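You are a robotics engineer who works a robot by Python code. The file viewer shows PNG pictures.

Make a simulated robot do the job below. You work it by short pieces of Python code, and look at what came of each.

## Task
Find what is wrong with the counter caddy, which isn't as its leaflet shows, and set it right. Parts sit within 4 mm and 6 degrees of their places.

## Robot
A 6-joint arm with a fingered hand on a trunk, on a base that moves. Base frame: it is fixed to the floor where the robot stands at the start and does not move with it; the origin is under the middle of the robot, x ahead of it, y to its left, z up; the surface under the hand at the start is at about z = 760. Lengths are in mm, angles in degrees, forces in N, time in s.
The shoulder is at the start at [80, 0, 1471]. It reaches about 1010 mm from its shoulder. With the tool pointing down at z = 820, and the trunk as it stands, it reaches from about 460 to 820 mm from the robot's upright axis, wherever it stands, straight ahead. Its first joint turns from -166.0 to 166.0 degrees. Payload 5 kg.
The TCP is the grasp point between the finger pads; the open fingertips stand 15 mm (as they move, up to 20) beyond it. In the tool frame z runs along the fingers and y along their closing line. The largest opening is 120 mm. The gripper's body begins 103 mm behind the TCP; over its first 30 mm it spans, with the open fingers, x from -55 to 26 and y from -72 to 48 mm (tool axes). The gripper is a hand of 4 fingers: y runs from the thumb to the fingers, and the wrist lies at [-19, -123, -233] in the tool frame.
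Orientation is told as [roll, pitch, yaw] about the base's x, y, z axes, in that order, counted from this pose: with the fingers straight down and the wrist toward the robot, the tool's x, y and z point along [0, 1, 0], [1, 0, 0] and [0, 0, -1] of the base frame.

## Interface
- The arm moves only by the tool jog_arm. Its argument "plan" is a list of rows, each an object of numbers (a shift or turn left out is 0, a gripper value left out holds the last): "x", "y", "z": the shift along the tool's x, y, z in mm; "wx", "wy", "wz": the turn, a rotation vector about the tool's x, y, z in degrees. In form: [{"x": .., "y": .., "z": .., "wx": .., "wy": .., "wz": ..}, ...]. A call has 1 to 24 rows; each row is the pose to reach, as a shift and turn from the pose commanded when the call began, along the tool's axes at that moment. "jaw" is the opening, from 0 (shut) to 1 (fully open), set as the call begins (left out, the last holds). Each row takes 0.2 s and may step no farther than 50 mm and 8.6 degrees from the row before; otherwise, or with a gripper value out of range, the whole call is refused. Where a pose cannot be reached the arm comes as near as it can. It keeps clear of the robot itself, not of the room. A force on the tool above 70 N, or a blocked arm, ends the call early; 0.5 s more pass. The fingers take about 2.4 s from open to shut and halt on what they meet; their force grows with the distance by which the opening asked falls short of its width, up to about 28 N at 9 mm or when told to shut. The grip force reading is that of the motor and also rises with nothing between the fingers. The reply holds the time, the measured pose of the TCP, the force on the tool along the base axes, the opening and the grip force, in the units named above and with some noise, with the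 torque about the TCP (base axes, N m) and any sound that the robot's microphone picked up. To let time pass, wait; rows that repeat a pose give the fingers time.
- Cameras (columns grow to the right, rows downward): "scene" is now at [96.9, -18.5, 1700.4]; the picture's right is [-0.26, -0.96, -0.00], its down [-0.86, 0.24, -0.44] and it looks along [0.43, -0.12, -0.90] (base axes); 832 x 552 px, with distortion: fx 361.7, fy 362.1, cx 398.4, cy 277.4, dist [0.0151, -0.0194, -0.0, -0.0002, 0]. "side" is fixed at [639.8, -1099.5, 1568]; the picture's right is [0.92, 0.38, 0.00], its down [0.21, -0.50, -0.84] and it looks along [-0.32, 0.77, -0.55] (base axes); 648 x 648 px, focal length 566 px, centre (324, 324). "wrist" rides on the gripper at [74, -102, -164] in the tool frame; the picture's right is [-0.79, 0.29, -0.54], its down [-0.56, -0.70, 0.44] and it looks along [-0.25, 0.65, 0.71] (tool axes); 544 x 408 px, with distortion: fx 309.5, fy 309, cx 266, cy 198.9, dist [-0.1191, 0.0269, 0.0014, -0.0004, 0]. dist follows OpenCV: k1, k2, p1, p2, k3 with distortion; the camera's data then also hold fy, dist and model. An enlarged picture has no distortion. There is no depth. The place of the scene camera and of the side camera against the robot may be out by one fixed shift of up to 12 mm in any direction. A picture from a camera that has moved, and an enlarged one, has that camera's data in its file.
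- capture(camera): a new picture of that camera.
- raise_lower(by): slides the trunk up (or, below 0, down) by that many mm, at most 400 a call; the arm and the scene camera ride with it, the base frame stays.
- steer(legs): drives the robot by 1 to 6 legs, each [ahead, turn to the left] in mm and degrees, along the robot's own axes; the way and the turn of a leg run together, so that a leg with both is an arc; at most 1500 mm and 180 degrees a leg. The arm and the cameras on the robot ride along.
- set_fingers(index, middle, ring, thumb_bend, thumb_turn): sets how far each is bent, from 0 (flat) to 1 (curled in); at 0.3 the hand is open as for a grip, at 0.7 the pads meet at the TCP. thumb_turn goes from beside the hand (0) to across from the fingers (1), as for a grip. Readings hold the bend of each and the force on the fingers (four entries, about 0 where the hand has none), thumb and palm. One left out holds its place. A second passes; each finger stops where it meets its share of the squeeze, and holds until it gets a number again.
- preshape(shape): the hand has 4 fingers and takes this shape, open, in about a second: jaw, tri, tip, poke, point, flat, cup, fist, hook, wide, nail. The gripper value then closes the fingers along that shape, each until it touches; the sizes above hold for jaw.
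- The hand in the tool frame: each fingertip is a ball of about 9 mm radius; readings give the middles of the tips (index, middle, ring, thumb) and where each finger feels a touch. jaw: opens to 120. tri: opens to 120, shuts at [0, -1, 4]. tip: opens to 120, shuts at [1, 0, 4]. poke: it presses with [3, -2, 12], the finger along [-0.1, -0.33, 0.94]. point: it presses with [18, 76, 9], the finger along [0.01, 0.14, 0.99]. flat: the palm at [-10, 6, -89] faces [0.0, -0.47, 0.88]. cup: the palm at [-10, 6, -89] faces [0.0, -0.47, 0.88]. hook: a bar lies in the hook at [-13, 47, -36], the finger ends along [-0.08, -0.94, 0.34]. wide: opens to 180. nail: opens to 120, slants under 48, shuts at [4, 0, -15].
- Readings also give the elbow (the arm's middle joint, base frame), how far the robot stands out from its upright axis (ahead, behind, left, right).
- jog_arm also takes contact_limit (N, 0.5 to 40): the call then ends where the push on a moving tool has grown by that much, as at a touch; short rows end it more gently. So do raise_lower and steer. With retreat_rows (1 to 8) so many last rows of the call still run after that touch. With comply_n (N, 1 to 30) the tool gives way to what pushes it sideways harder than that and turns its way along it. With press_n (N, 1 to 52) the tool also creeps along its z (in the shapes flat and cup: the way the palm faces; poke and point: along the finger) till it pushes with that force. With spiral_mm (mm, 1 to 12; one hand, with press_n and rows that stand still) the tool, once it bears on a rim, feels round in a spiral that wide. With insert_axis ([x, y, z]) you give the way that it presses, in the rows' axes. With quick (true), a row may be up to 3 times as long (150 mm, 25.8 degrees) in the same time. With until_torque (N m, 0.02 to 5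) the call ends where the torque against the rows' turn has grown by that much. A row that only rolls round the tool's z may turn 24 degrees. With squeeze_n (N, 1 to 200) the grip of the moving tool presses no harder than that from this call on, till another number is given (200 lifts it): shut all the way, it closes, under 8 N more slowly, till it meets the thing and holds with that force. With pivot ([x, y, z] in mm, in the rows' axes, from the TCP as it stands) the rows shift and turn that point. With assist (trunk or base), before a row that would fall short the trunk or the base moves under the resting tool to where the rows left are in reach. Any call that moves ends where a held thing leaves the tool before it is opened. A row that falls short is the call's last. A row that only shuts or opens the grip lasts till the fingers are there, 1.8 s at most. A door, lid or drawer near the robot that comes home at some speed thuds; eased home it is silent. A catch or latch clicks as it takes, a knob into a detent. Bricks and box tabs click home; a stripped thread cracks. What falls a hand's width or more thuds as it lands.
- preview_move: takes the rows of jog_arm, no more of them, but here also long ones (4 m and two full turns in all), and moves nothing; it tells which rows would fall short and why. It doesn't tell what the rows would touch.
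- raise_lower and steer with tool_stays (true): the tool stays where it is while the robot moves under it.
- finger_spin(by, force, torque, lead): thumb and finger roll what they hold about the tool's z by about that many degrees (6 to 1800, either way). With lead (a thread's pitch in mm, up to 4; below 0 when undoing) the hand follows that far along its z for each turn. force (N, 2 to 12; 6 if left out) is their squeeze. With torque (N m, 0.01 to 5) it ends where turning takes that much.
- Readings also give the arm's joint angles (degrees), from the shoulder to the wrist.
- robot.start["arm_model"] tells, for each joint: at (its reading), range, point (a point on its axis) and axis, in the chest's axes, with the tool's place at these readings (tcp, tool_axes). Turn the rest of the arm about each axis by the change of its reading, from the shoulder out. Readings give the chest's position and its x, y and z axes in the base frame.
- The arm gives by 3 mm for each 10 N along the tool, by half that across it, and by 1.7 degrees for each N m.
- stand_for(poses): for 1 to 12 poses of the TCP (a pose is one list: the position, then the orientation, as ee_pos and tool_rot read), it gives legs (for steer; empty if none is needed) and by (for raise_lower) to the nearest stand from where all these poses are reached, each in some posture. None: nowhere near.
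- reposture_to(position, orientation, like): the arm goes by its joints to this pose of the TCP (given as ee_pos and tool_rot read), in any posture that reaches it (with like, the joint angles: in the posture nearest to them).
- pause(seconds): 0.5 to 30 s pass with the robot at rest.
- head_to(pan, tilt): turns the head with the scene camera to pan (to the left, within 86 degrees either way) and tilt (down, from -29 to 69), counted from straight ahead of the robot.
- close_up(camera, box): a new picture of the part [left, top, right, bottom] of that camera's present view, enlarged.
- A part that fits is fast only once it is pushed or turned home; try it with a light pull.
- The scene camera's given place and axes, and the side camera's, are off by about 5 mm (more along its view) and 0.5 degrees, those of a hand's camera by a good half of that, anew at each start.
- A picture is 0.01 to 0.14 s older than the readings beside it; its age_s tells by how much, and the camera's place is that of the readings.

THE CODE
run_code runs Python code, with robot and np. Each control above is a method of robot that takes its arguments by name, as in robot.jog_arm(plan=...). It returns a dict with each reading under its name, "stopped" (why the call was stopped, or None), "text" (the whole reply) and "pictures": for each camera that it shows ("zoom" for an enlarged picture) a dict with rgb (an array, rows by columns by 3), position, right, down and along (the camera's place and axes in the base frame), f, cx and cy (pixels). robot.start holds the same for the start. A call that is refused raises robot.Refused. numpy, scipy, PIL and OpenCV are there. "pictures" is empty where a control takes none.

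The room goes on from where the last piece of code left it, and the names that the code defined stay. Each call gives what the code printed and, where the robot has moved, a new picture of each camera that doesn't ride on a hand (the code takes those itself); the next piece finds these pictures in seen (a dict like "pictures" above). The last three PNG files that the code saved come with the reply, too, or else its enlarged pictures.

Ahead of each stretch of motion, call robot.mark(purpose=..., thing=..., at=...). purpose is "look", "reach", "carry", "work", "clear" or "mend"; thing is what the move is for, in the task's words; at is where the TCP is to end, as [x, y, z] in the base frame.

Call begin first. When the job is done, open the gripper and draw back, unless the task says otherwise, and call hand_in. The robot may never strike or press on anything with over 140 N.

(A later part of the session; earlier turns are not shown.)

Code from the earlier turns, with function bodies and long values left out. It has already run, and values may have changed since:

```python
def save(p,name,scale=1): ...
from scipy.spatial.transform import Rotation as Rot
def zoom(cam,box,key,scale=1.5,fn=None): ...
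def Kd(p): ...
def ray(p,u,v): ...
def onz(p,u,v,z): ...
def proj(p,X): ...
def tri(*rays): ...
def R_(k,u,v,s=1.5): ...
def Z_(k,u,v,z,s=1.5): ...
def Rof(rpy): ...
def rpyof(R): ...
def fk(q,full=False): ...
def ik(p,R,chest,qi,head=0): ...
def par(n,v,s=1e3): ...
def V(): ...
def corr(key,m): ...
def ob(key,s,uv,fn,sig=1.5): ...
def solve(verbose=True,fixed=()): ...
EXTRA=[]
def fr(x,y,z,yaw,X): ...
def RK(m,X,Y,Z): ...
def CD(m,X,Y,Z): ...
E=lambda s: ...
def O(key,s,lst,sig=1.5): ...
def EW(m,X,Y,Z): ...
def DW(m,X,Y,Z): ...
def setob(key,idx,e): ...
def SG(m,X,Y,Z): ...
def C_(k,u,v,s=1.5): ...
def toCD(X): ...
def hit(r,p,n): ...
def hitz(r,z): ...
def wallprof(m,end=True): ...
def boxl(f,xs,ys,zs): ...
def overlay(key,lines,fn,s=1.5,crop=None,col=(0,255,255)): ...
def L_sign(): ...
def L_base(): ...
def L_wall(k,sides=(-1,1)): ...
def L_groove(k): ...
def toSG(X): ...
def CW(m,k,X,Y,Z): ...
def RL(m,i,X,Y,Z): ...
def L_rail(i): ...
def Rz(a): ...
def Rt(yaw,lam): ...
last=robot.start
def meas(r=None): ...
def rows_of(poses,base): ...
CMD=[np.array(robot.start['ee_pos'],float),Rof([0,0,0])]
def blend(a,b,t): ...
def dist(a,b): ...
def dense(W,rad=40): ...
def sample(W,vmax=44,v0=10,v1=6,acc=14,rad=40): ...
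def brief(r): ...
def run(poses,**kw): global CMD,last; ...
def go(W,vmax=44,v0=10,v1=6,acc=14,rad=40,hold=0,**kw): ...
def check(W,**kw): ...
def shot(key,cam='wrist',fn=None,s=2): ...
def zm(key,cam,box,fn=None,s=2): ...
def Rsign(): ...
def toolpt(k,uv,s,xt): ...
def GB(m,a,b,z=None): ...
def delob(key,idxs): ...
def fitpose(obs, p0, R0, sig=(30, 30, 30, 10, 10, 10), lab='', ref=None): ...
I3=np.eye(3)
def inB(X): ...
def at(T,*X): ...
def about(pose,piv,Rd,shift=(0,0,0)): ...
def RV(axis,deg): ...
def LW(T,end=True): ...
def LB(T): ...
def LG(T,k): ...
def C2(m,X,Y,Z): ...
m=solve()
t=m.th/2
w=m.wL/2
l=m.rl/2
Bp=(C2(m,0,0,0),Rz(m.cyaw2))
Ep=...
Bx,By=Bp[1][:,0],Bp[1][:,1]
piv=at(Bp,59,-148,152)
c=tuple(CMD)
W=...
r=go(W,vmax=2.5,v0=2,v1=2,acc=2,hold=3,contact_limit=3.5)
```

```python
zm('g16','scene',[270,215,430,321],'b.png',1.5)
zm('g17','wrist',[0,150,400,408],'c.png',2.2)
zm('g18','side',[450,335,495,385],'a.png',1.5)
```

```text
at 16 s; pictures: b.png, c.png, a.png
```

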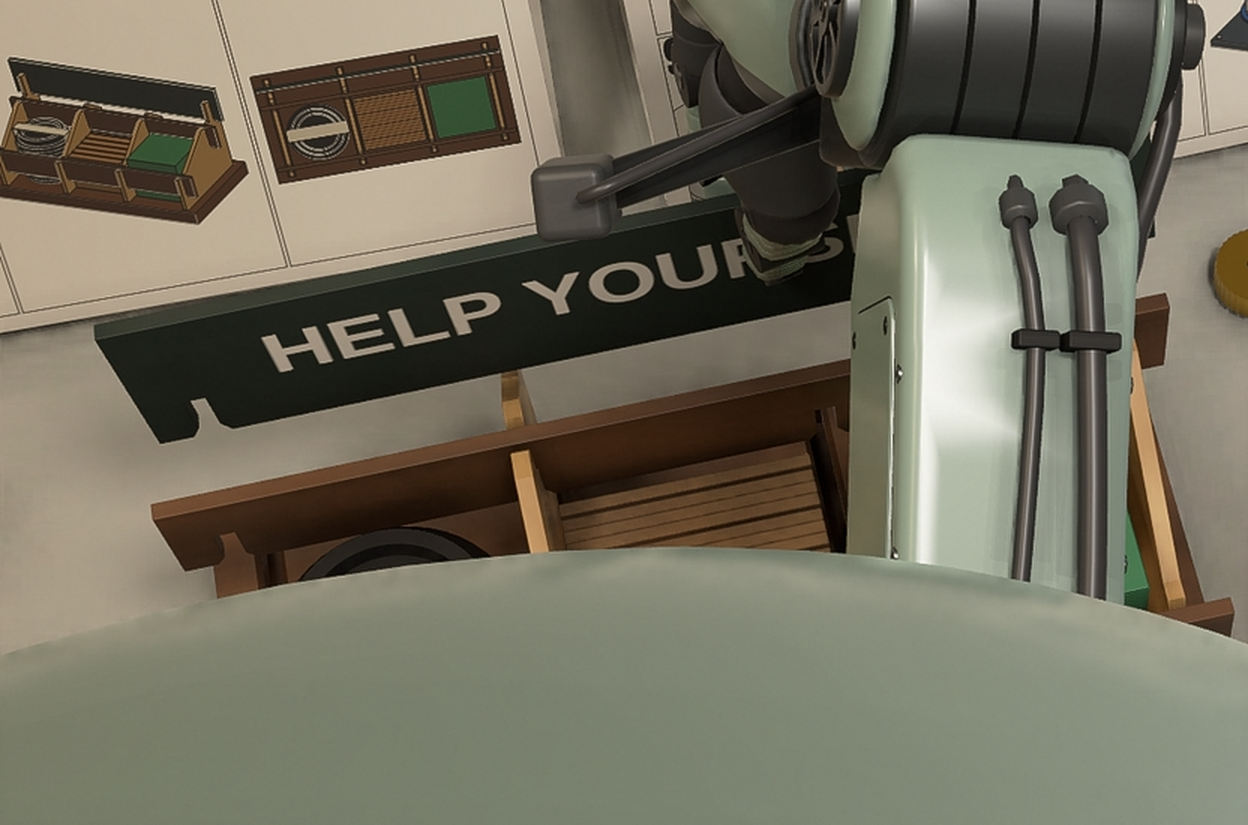

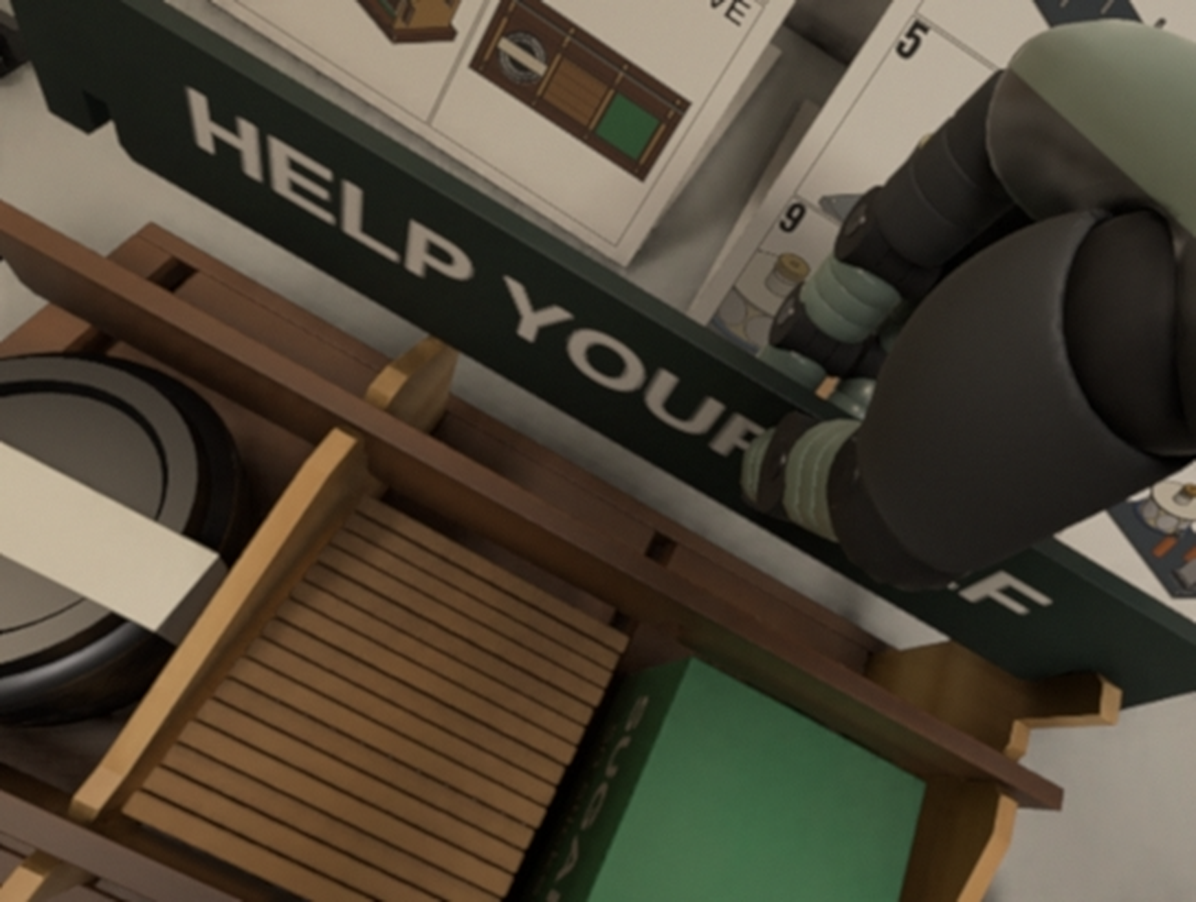

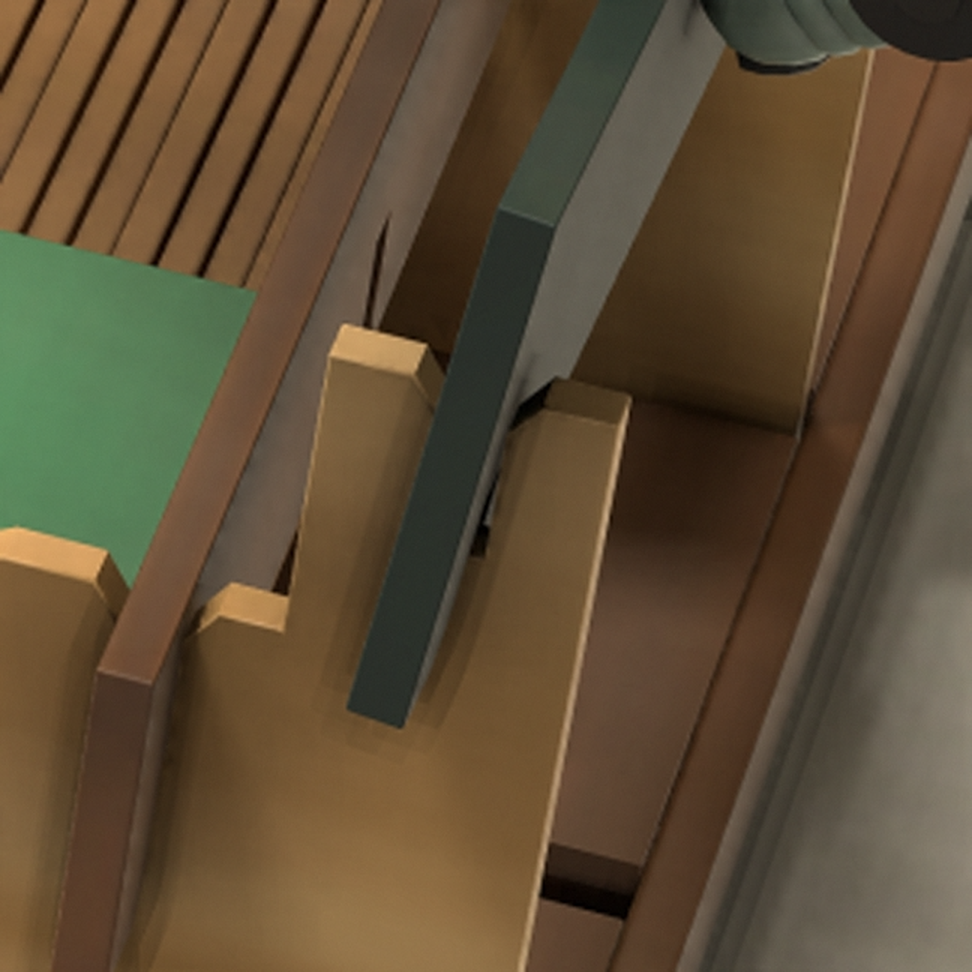

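```python
Ep=fitpose([('g15',2,(160,592),(-w,-t,m.h1)),('g15',2,(298,631),(m.xs,-t,m.h1)),('g15',2,(674,547),(m.xe,-t,m.h2)),('g18',1.5,(285,632),(m.xt,-t,m.h2)),('g18',1.5,(328,356),(m.xt,-t,m.h3)),('g18',1.5,(620,425),(w,-t,m.h3)),
  ('g17',2.2,(1119,720),(m.xt,-t,m.h3),4),('g17',2.2,(1099,724),(m.xt,t,m.h3),4)],at(Bp,0,-1.5*m.sp,m.bf),Bp[1],sig=(1,.5,1,5,1,.3),lab='end wall',ref=Bp[1])
print('end wall foot in base',inB(at(Ep,-w,0,0)),inB(at(Ep,w,0,0)),'notch',inB(at(Ep,m.n3,0,m.h3-m.nd)))
Sp=fitpose([('g18',1.5,(499,207),(-t,-l,m.sh_)),('g18',1.5,(555,226),(t,-l,m.sh_)),('g18',1.5,(347,709),(-t,-l,0)),('g18',1.5,(403,727),(t,-l,0)),('g16',1.5,(94,340),(-t,l,m.sh_)),('g16',1.5,(94,326),(t,l,m.sh_)),('g16',1.5,(160,443),(-t,l,0)),('g17',2.2,(82,89),(-t,1.5*m.sp+m.nw/2,m.nd)),('g17',2.2,(48,109),(-t,l,0))],CD(m,m.n3,0,130),I3,lab='sign',ref=Bp[1])
print('sign notch',inB(at(Sp,0,-1.5*m.sp,m.nd)),'bottom',inB(at(Sp,0,-1.5*m.sp,0)))
p,R=meas(); print('sign in hand',R.T@(Sp[0]-p),Rot.from_matrix(Sp[1]@(R@Rt(0,7).T).T).as_euler('xyz',degrees=True))
```

```text
end wall p [ 499.7 -175.6  772.7] rot xyz [0.57, 0.2, -0.15] sd [0.35, 0.47, 0.36, 0.3, 0.15, 0.24] res [1.1, 1.2, 0.8, 1.5, 1.2, 1.1, 1.8, 1.8]
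end wall foot in base [ -74.3 -148.9    9.8] [  74.9 -149.3    9.2] notch [  61.5 -150.5  137.2]
sign p [567.1 -31.8 882.4] rot xyz [-2.5, 5.48, -1.37] sd [0.25, 0.49, 0.64, 0.11, 0.18, 0.1] res [0.9, 0.7, 1.4, 0.6, 0.6, 0.9, 1.0, 0.9, 2.0]
sign notch [  61.3 -150.9  145.8] bottom [  59.4 -151.8  126.1]
sign in hand [30.6 -0.5 52.1] [-2.6  2.2 -3.3]
at 16 s; pictures: none, as the robot has not moved
```

```python
piv=at(Sp,0,-1.5*m.sp,22)
c=tuple(CMD)
Rd=RV(Bx,2.5)@RV(By,-5.0)
W=[about(c,piv,Rd,-0.3*Bx+[0,0,2])+(3,),about(c,piv,Rd,-0.3*Bx+0.5*By+[0,0,40])]
robot.mark(purpose='carry',thing='sign of the counter caddy',at=W[-1][0].tolist())
r=go(W,vmax=9,v0=7,v1=5,acc=2); print(r['fingertips'])
zm('g19','side',[388,300,518,430],'a.png',2)
zm('g20','scene',[260,205,430,317],'b.png',1.5)
zm('g21','wrist',[0,150,400,408],'c.png',2.2)
```

```text
t 18.4 stop None p [567.1 -70.1 974.5] err [-1.2 -1.3 -1. ] [0.28, -0.21, 0.09] F [-0.2, 0.1, -1.5] M [-0.04, 0.01, 0.0] open 1.3 grip 28.0 ff [13.8, 8.8, 1.5, 0.0, 23.9, 0.0] chest [0.4, -0.5, 1470.6] {}
[[7.5, 9.0, 5.1], [-13.5, 6.8, 4.1], [-36.0, 7.3, -1.5], [-0.7, -11.2, 3.6]]
at 18 s; pictures: scene, side, a.png, b.png, c.png
```

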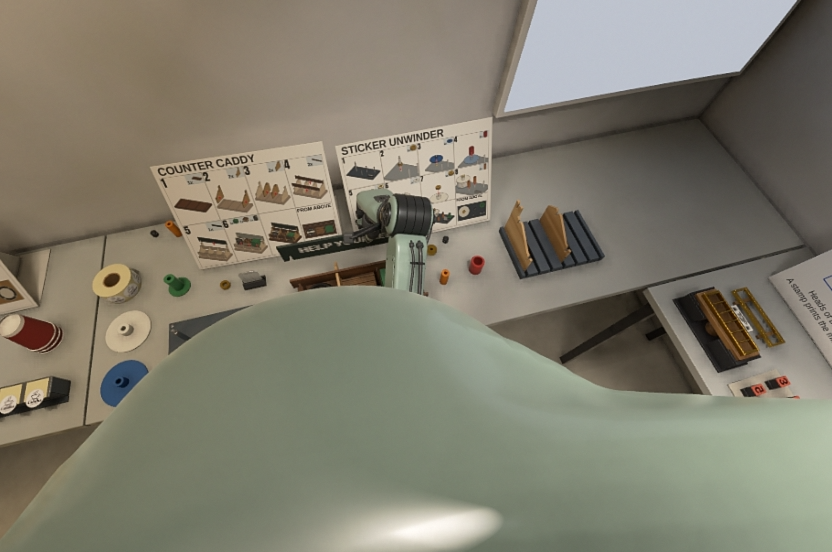

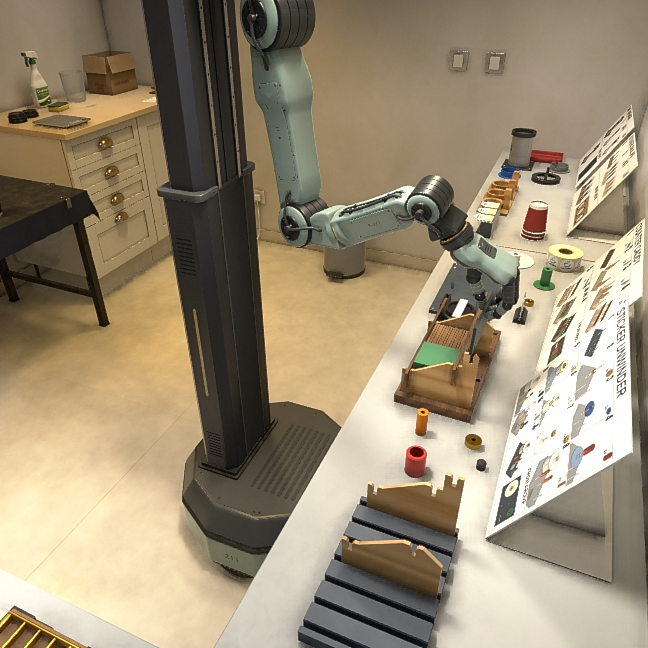

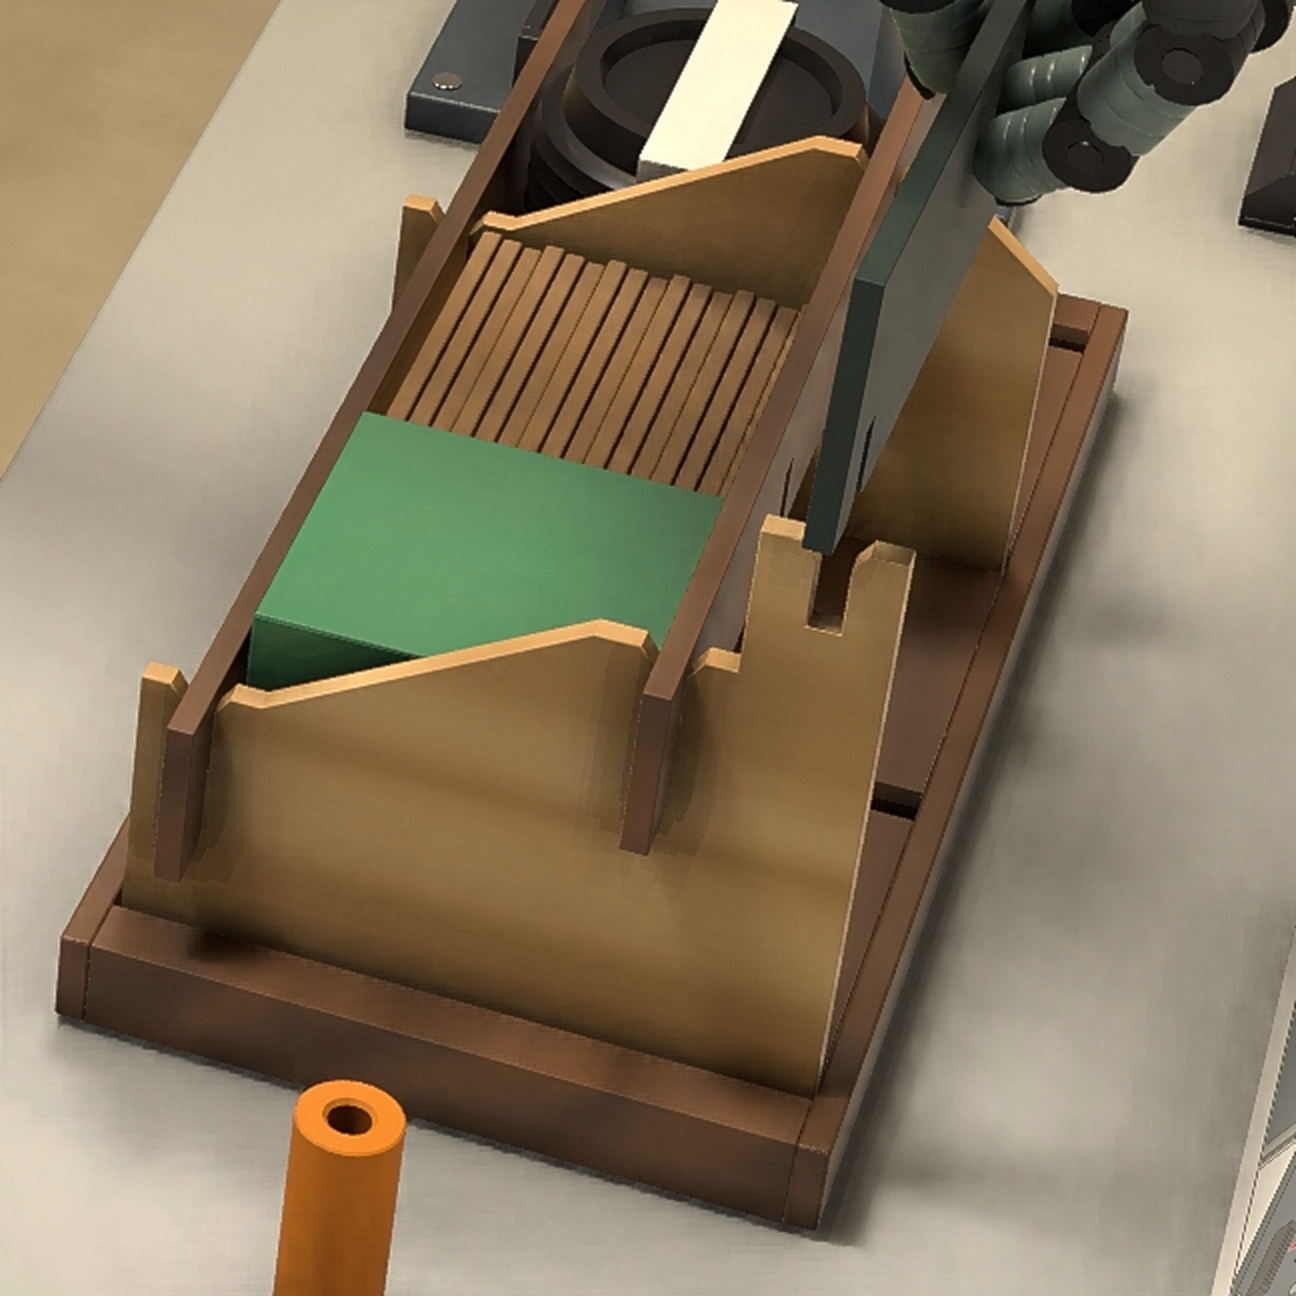

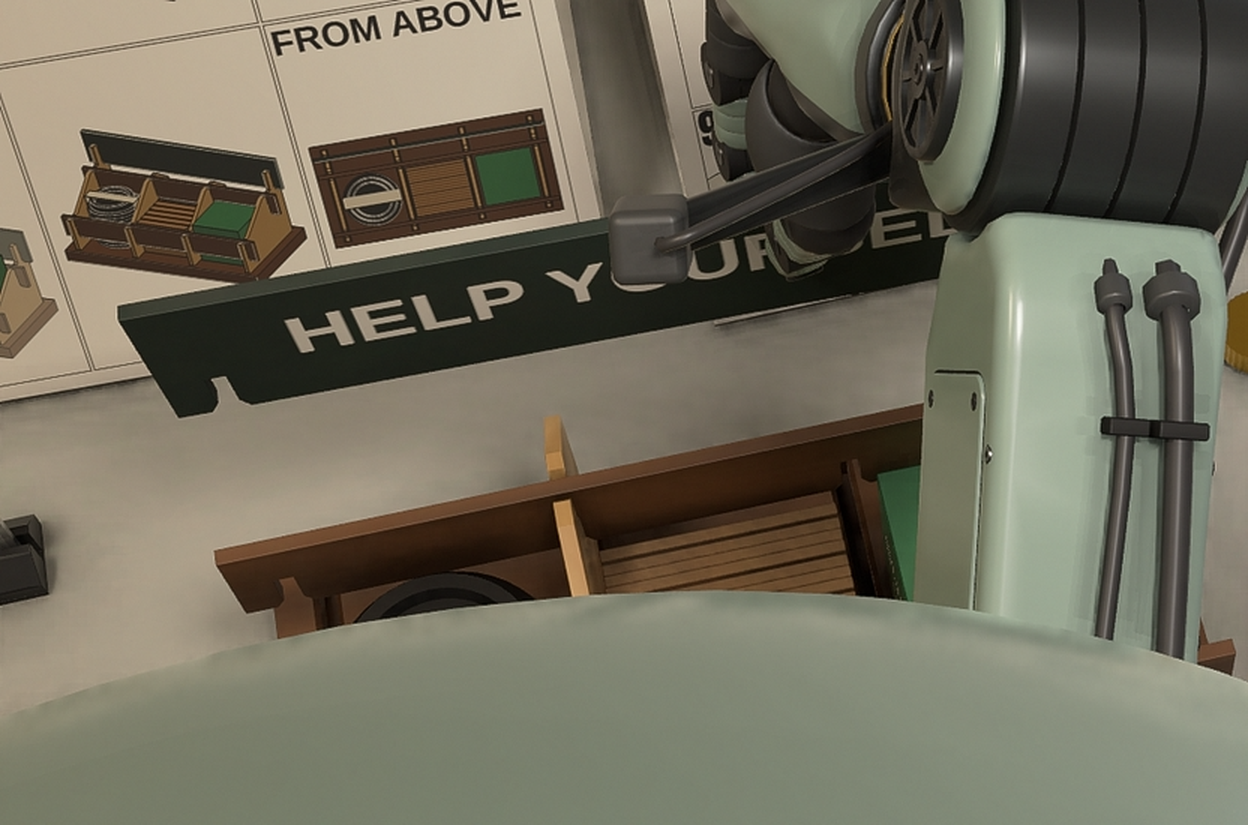

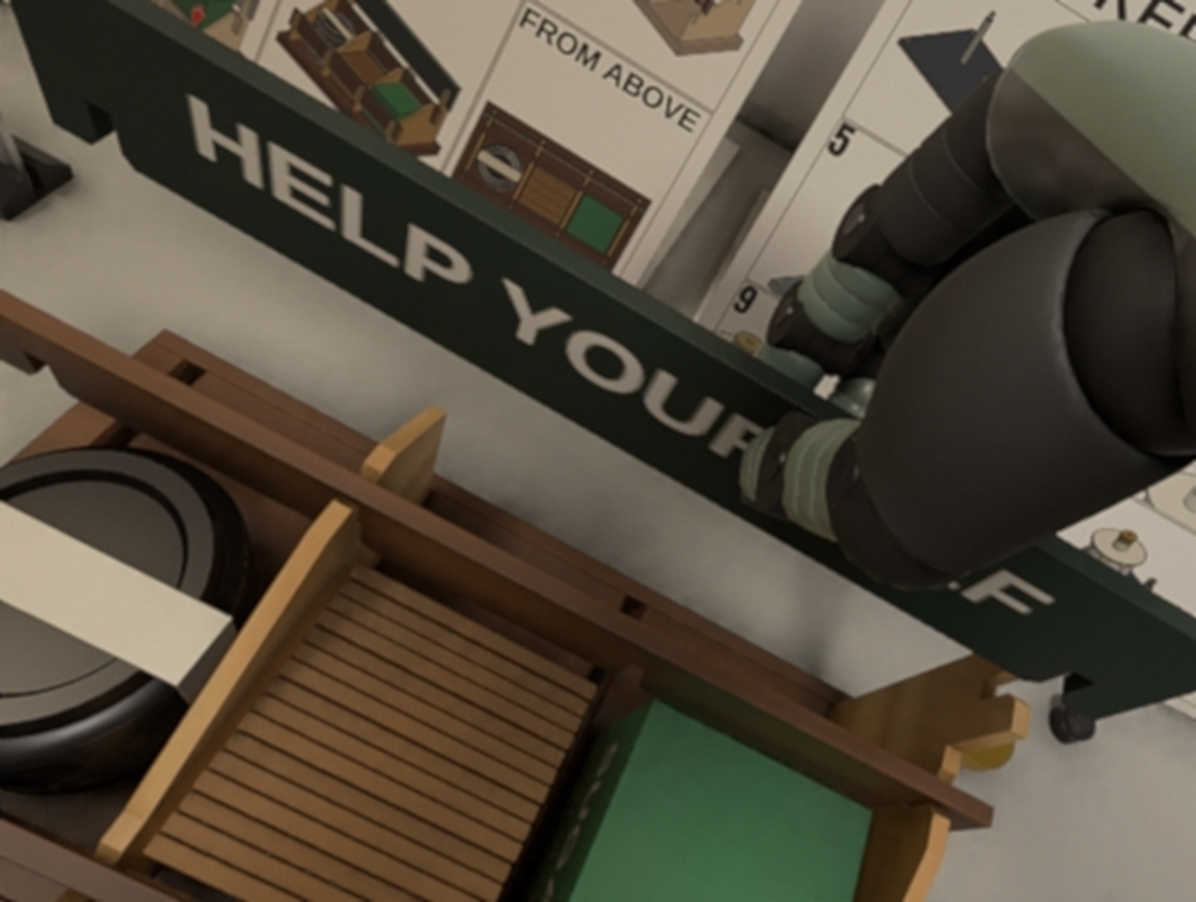

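```python
Sp=fitpose([('g19',2,(853,278),(-t,-l,m.sh_)),('g19',2,(884,286),(t,-l,m.sh_)),('g19',2,(802,546),(-t,-l,0)),('g19',2,(832,553),(t,-l,0)),('g20',1.5,(118,320),(-t,l,m.sh_)),('g20',1.5,(118,307),(t,l,m.sh_)),('g20',1.5,(179,418),(-t,l,0)),('g21',2.2,(86,99),(-t,1.5*m.sp+m.nw/2,m.nd)),('g21',2.2,(52,119),(-t,l,0))],CD(m,m.n3,0,170),I3,lab='sign',ref=Bp[1])
def inhand(T,hp=None):
    p,R=hp or meas(); return R.T@(T[0]-p),R.T@T[1]
def toolfor(T,H):
    R=T[1]@H[1].T; return T[0]-R@H[0],R
H=inhand(Sp); print('in hand',H[0],Rot.from_matrix(Rt(0,7)@H[1]).as_euler('xyz',degrees=True),'TCP in sign',-H[1].T@H[0])
def slotT(k,X,z=0): return RK(m,X,-(k-1)*m.rp,m.rf+z),Rz(m.ryaw-90)
seat=toolfor(slotT(5,36),H); hov=toolfor(slotT(5,36,32),H); print(seat[0],rpyof(seat[1]))
c=tuple(CMD)
mid=blend(c,hov,.5)
W=[(c[0]+[-8,-10,25],blend(c,hov,.03)[1],25),([500,-400,1005],mid[1],200),(hov[0]+[0,0,135],hov[1],70),hov]
ps=check(W)
# clearance of the sign's lower edge over the rack's boards
def sweep(ps,H,pts):
    return np.array([[p+R@(H[0]+H[1]@np.array(x,float)) for x in pts] for p,R in ps])
S=sweep(dense([c]+W),H,[(0,y,0) for y in np.linspace(-l,l,40)]).reshape(-1,3)
for nm,y0,top in [('end',-489,915),('div',-602,880)]:
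    k=(abs(S[:,1]-y0)<15)&(S[:,0]>450)&(S[:,0]<612); print(nm,S[k,2].min()-top if k.any() else None)
print('max x',S[S[:,1]>-470][:,0].max(),'min z',S[S[:,1]>-470][:,2].min())
```

```text
sign p [567.9 -31.6 928.6] rot xyz [-0.58, 0.9, -1.25] sd [0.29, 0.48, 0.61, 0.11, 0.31, 0.11] res [0.1, 0.4, 0.3, 0.4, 0.6, 0.7, 0.8, 0.7, 1.3]
in hand [30.4 -0.9 51.6] [-3.2  2.8 -3.5] TCP in sign [  0.8 -39.   45.5]
[ 437.1 -640.   812.6] [ 10.1  -3.  -87.6]
20 rows
every row is in reach
fingertips at the last pose, as now bent (base frame): [[449.0, -650.0, 839.0], [427.0, -649.0, 836.0], [404.0, -650.0, 836.0], [439.0, -631.0, 838.0]]
end 28.46586278407119
div 40.704147605771595
max x 660.5722688379257 min z 926.8362802344691
at 18 s; pictures: scene, side
```

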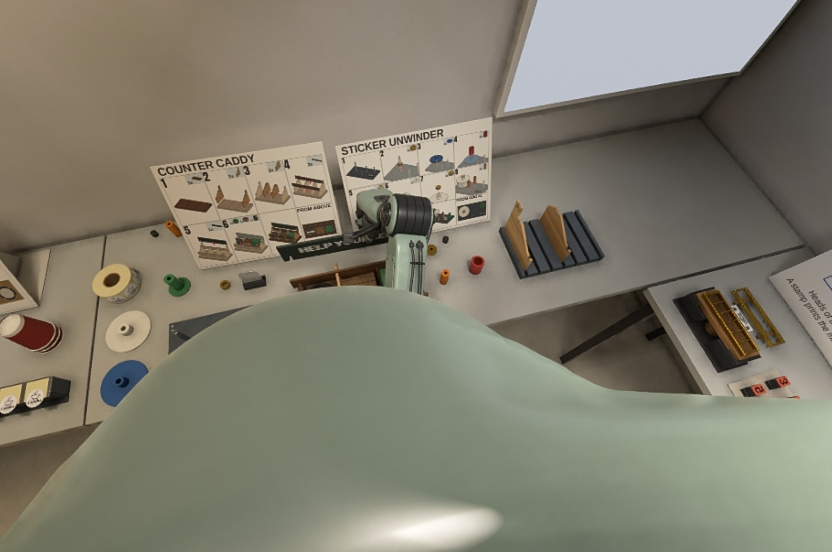

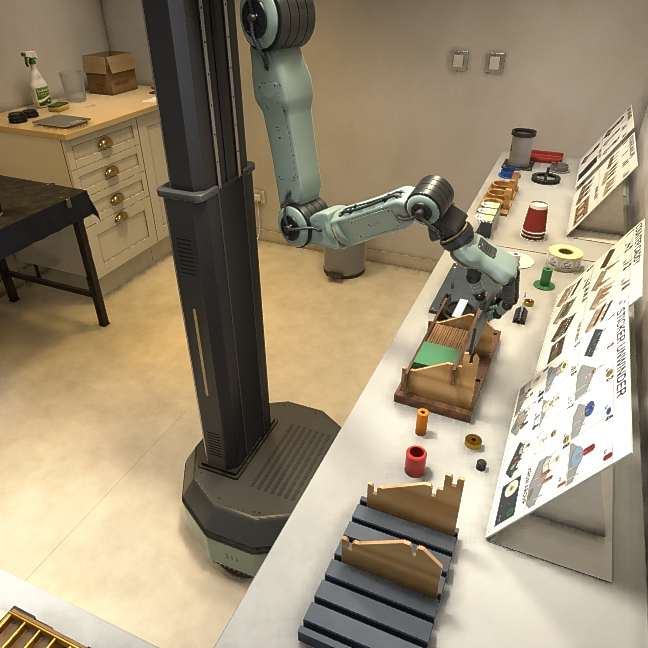

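```python
robot.mark(purpose='carry',thing='sign of the counter caddy',at=seat[0].tolist())
r=go(W)
zm('k1','scene',[500,170,680,330],'a.png',1.5)
zm('k2','side',[250,470,460,648],'b.png',2)
zm('k3','wrist',[0,100,400,408],'c.png',2.2)
```

```text
t 22.9 stop None p [ 438.3 -642.1  841.2] err [ 1.2 -2.1 -3.4] [0.62, -0.22, 0.46] F [0.7, 1.2, -0.5] M [-0.03, 0.06, -0.01] open 0.5 grip 27.8 ff [16.8, 6.2, 2.1, 0.0, 25.0, 0.0] chest [0.3, -0.8, 1470.6] {}
at 23 s; pictures: scene, side, a.png, b.png, c.png
```

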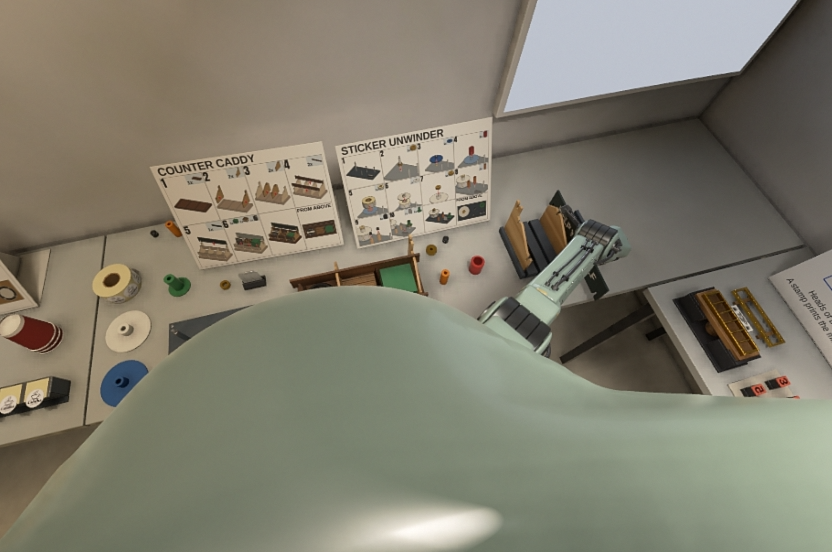

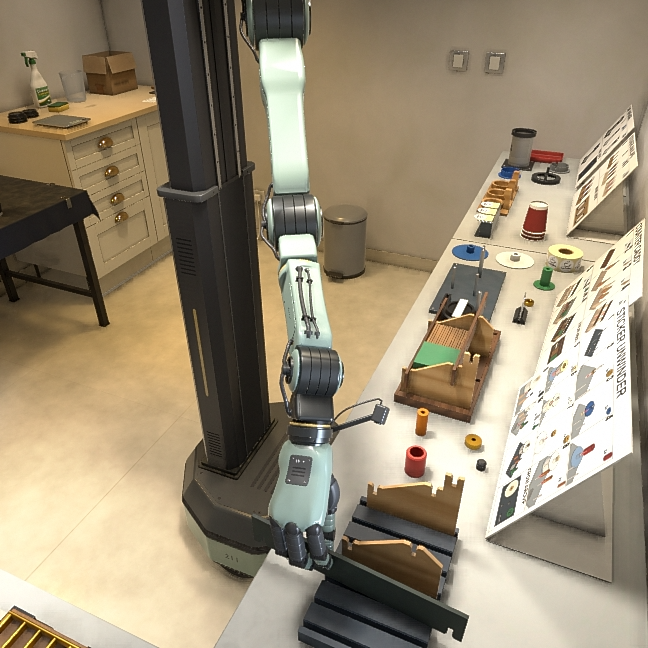

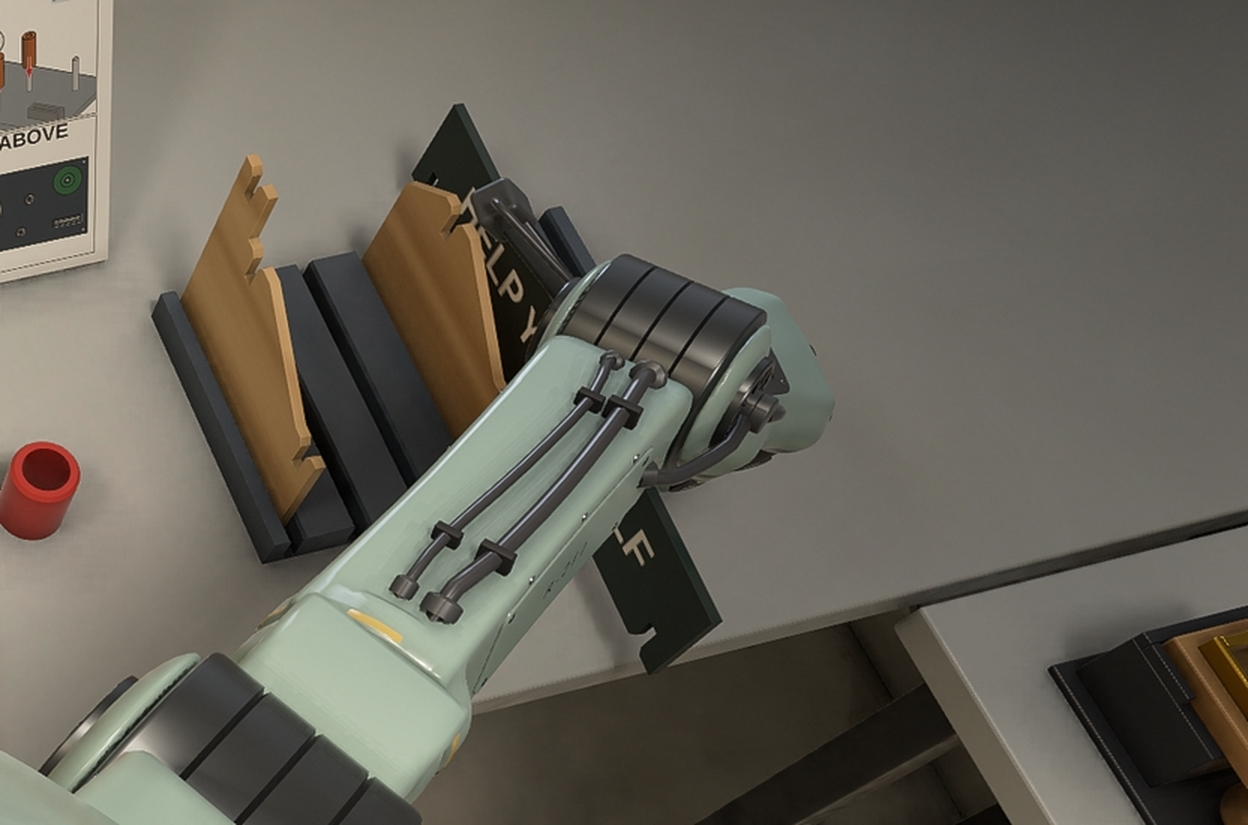

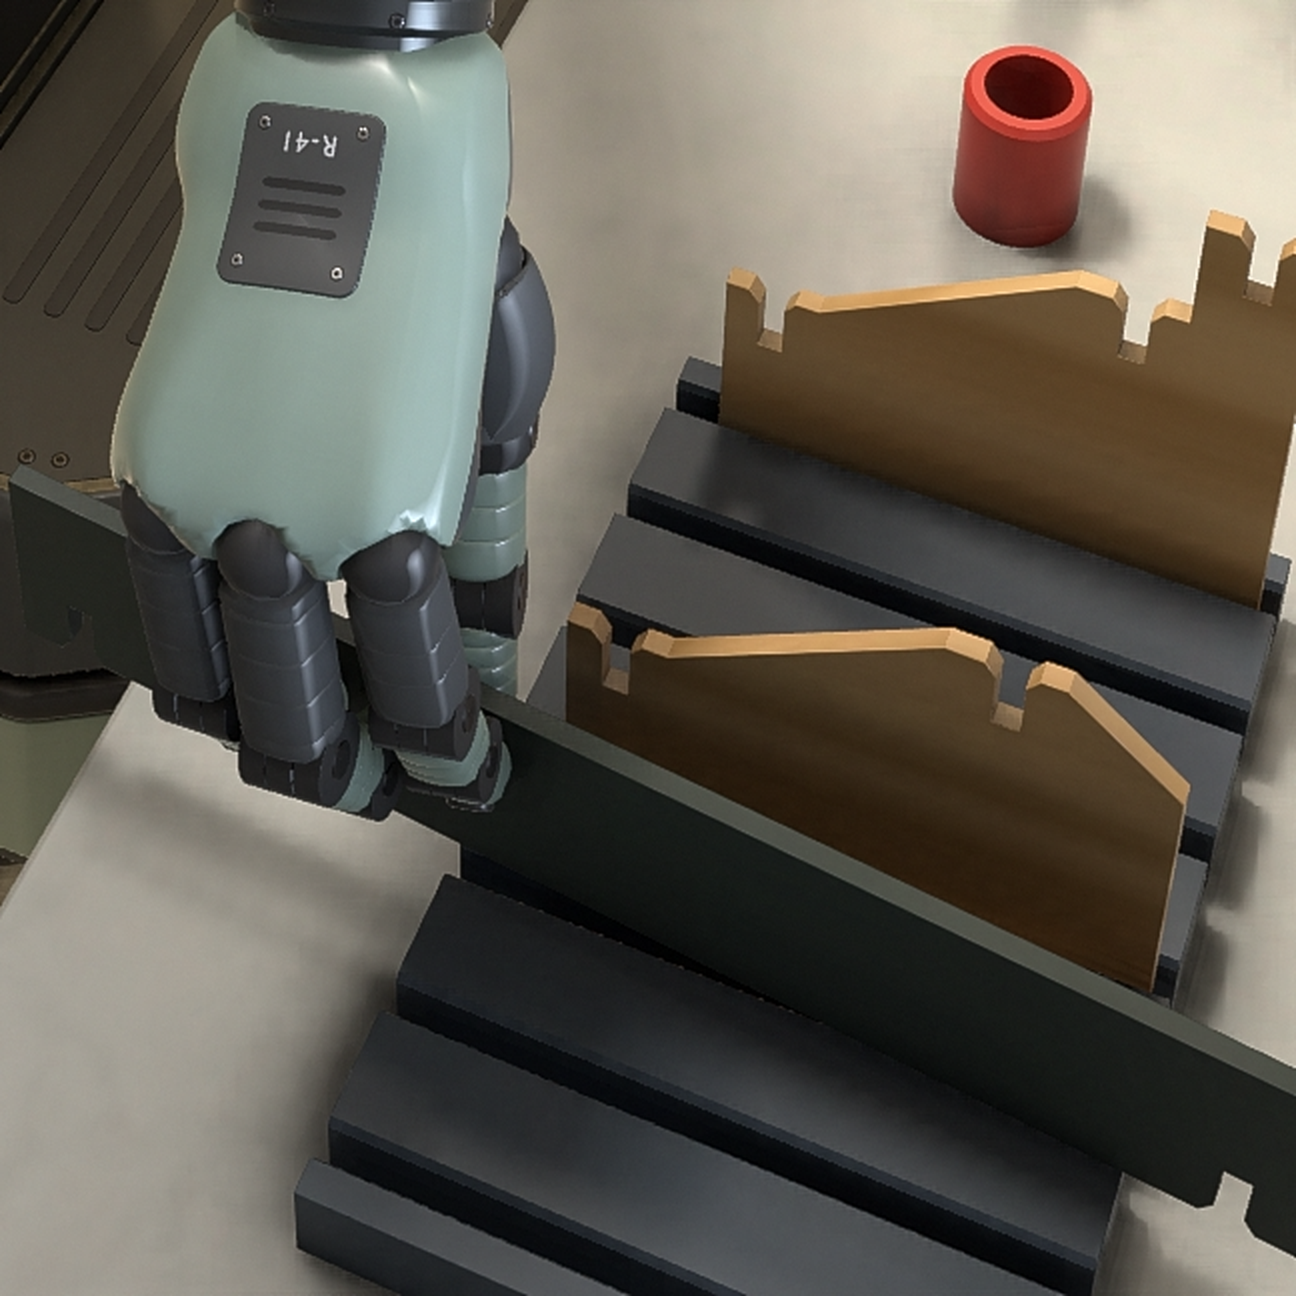

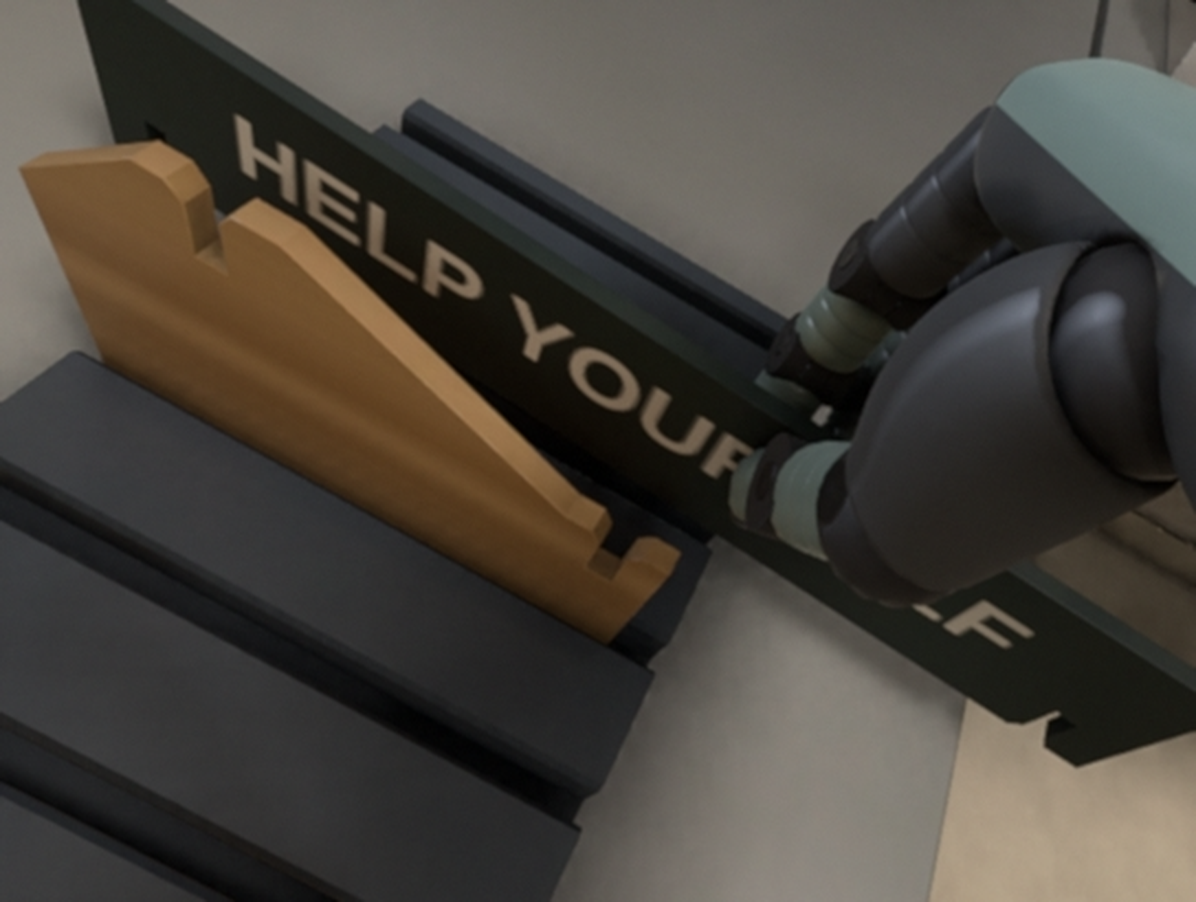

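```python
O('k3',2.2,[((21,167),'DW(m,m.wL/2,m.th/2,m.hb)'),((665,576),'DW(m,-m.wL/2,m.th/2,m.h1)'),((681,550),'DW(m,-m.wL/2,-m.th/2,m.h1)'),((273,243),'DW(m,m.xe,m.th/2,m.h2)'),((422,98),'RK(m,m.rL,-6*m.rp-m.re,m.rH)'),((650,670),'RK(m,0,-3*m.rp+m.rw/2+m.rc,m.rH)'),((577,826),'RK(m,0,-2*m.rp+m.rw/2+m.rc,m.rH)'),((598,789),'RK(m,0,-2*m.rp-m.rw/2-m.rc,m.rH)'),((72,351),'RK(m,m.rL,-3*m.rp+m.rw/2+m.rc,m.rH)')],3)
m=solve()
t=m.th/2; w=m.wL/2; l=m.rl/2; Bp=(C2(m,0,0,0),Rz(m.cyaw2))
T5=slotT(5,36)
Sp=fitpose([('k1',1.5,(454,105),(-t,l,m.sh_)),('k1',1.5,(463,104),(t,l,m.sh_)),('k1',1.5,(412,174),(-t,l,0)),('k1',1.5,(715,624),(-t,-l,m.sh_)),('k1',1.5,(722,622),(t,-l,m.sh_)),('k1',1.5,(648,674),(-t,-l,0)),
 ('k2',2,(8,478),(t,-l,m.sh_)),('k2',2,(18,622),(t,-l,0),3),('k2',2,(1224,1171),(t,1.5*m.sp-m.nw/2,m.nd)),('k2',2,(1252,1184),(t,1.5*m.sp+m.nw/2,m.nd)),('k3',2.2,(1078,767),(-t,-l,0),3),('k3',2.2,(148,122),(-t,1.5*m.sp+m.nw/2,m.nd),3)],*slotT(5,36,30),lab='sign',ref=T5[1])
def inT(T,X): return T[1].T@(np.array(X)-T[0])
print('bottom edge in slot frame',[inT(T5,at(Sp,0,y,0)) for y in (-l,-36,0,132,l)],'rack top',m.rH-m.rf)
H=inhand(Sp); print('in hand',H[0],Rot.from_matrix(Rt(0,7)@H[1]).as_euler('xyz',degrees=True),'TCP in sign',-H[1].T@H[0])
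```

```text
c2 10 rms 0.9 []
c3 14 rms 0.5 []
g11 4 rms 1.0 []
g12 2 rms 1.6 []
g13 5 rms 0.6 []
g3 4 rms 0.5 []
g5 5 rms 0.8 []
g6 5 rms 2.0 []
g9 3 rms 0.8 []
h1 2 rms 0.9 []
h2 4 rms 1.0 []
k3 9 rms 1.4 []
r1 5 rms 0.8 []
r3 24 rms 0.5 []
r4 16 rms 1.0 []
r5 43 rms 0.9 []
s2 7 rms 1.2 []
s3 26 rms 0.8 []
w0 1 rms 2.5 []
w1a 5 rms 1.0 []
w1b 10 rms 1.6 [(np.int64(6), [0.6, -4.3])]
side_t0 -1.89(3.0), side_w0 -0.05(0.1), side_t1 0.30(2.8), side_w1 -0.08(0.1), side_t2 -2.75(3.4), side_w2 0.25(0.1), scene_t0 0.03(2.9), scene_w0 -0.21(0.1), scene_t1 0.41(2.9), scene_w1 -0.21(0.1), scene_t2 2.31(3.1), scene_w2 -0.11(0.1), wrist_t0 1.88(1.2), wrist_w0 0.06(0.1), wrist_t1 -1.95(1.0), wrist_w1 -0.24(0.2), wrist_t2 -3.35(0.9), wrist_w2 -0.07(0.1), sh0 -1.88(2.8), sh1 -2.99(2.9), sh2 -1.10(3.0), tz 762.17(1.2), rx 442.11(0.7), ry -487.93(0.7), ryaw -0.99(0.1), rL 168.87(0.3), rH 21.90(0.4), rp 37.91(0.1), re 13.90(0.2), rw 7.47(0.4), rc 1.61(0.2), rf 3.80(0.5), cx 500.54(0.7), cy -23.01(0.9), cyaw -0.60(0.1), bL 338.92(0.7), bD 164.27(0.4), bH 21.87(0.3), wL 149.53(0.3), th 5.61(0.1), h1 73.33(0.4), h2 113.41(0.5), h3 148.14(0.5), n1 -61.91(0.2), n2 32.98(0.1), n3 60.93(0.2), nw 6.79(0.2), nd 19.81(0.2), xs -48.76(0.2), xe 17.18(0.2), xt 46.08(0.2), eX 89.49(0.2), eY -0.33(0.3), eT -0.08(0.2), dX 89.51(0.2), dY -0.11(0.3), dT -0.17(0.3), bf 9.78(0.5), sp 99.79(0.2), rl 335.20(0.7), rh 39.30(0.3), rz1 43.90(0.8), rz2 84.01(0.4), sh_ 61.27(0.4), sz 119.07(0.5), sT -5.43(0.1), sYaw -4.22(0.1), hb 88.13(0.5), sLean -2.38(0.2), sX 1.21(0.3), sY 4.49(0.4), lean 2.65(0.2), ry1 2.26(1.0), ry2 3.74(0.4), gx 75.38(0.2), gc 5.10(0.2), gX -14.41(0.3), gY -100.52(0.5), gZ 97.09(0.6), gW 81.26(0.6), gD 80.35(0.6), gYaw -0.16(0.3), cx2 504.66(0.8), cy2 -24.99(0.9), cyaw2 -2.12(0.1), e1 45.34(0.8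), e2 -26.63(0.8)
sign p [ 483.3 -641.9  791.9] rot xyz [2.32, 1.82, -4.06] sd [0.23, 0.42, 0.37, 0.62, 0.13, 0.09] res [0.1, 0.1, 0.5, 1.3, 0.6, 0.9, 0.8, 1.9, 1.2, 0.6, 0.2, 1.7]
bottom edge in slot frame [array([ -10.3, -159.3,   31.4]), array([ -0.9, -28.1,  27.1]), array([ 1.6,  7.8, 26. ]), array([ 11. , 139.4,  21.7]), array([ 13.5, 174.9,  20.5])] rack top 18.10461953494331
in hand [35.4 -0.1 56.5] [-5.5  4.2 -8.2] TCP in sign [  2.2 -46.3  47.9]
at 23 s; pictures: none, as the robot has not moved
```

```python
print(last['fingertips'],last.get('touch'))
def rel(goal):
    # shift the commanded pose by what separates the measured pose from the goal
    p,R=meas(); return CMD[0]+goal[0]-p, goal[1]@R.T@CMD[1]
def rebase(a=1.0):
    global CMD
    CMD=list(blend(tuple(CMD),meas(),a))
rebase()
hov=toolfor(slotT(5,40,24),H); print(hov[0],rpyof(hov[1]))
r=go([hov],vmax=10,v0=6,v1=5,acc=4); print(r['fingertips'])
zm('k4','scene',[500,170,680,330],'a.png',1.5)
zm('k5','side',[250,470,480,648],'b.png',2)
zm('k6','wrist',[0,100,440,408],'c.png',2.2)
```

```text
[[7.4, 8.4, 5.4], [-14.1, 6.0, 4.4], [-35.2, 3.9, 0.2], [1.2, -10.0, 2.3]] [[8.1, 3.4, 4.1], [-13.4, -0.1, 3.6], [-34.1, -4.0, -0.6], [-0.4, -3.8, 2.8]]
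[ 433.1 -641.7  837.9] [ 11.8  -4.9 -83.2]
t 24.1 stop None p [ 434.  -641.9  837.2] err [ 0.9 -0.2 -0.7] [-0.57, -0.13, -0.1] F [0.0, 0.5, -0.3] M [0.01, 0.02, 0.01] open 0.5 grip 27.7 ff [15.7, 6.8, 3.2, 0.0, 25.8, 0.0] chest [0.3, -1.0, 1470.6] {}
[[9.9, 7.3, 4.9], [-14.2, 7.0, 4.4], [-36.1, 5.4, 0.5], [1.2, -10.0, 2.3]]
at 24 s; pictures: scene, side, a.png, b.png, c.png
```

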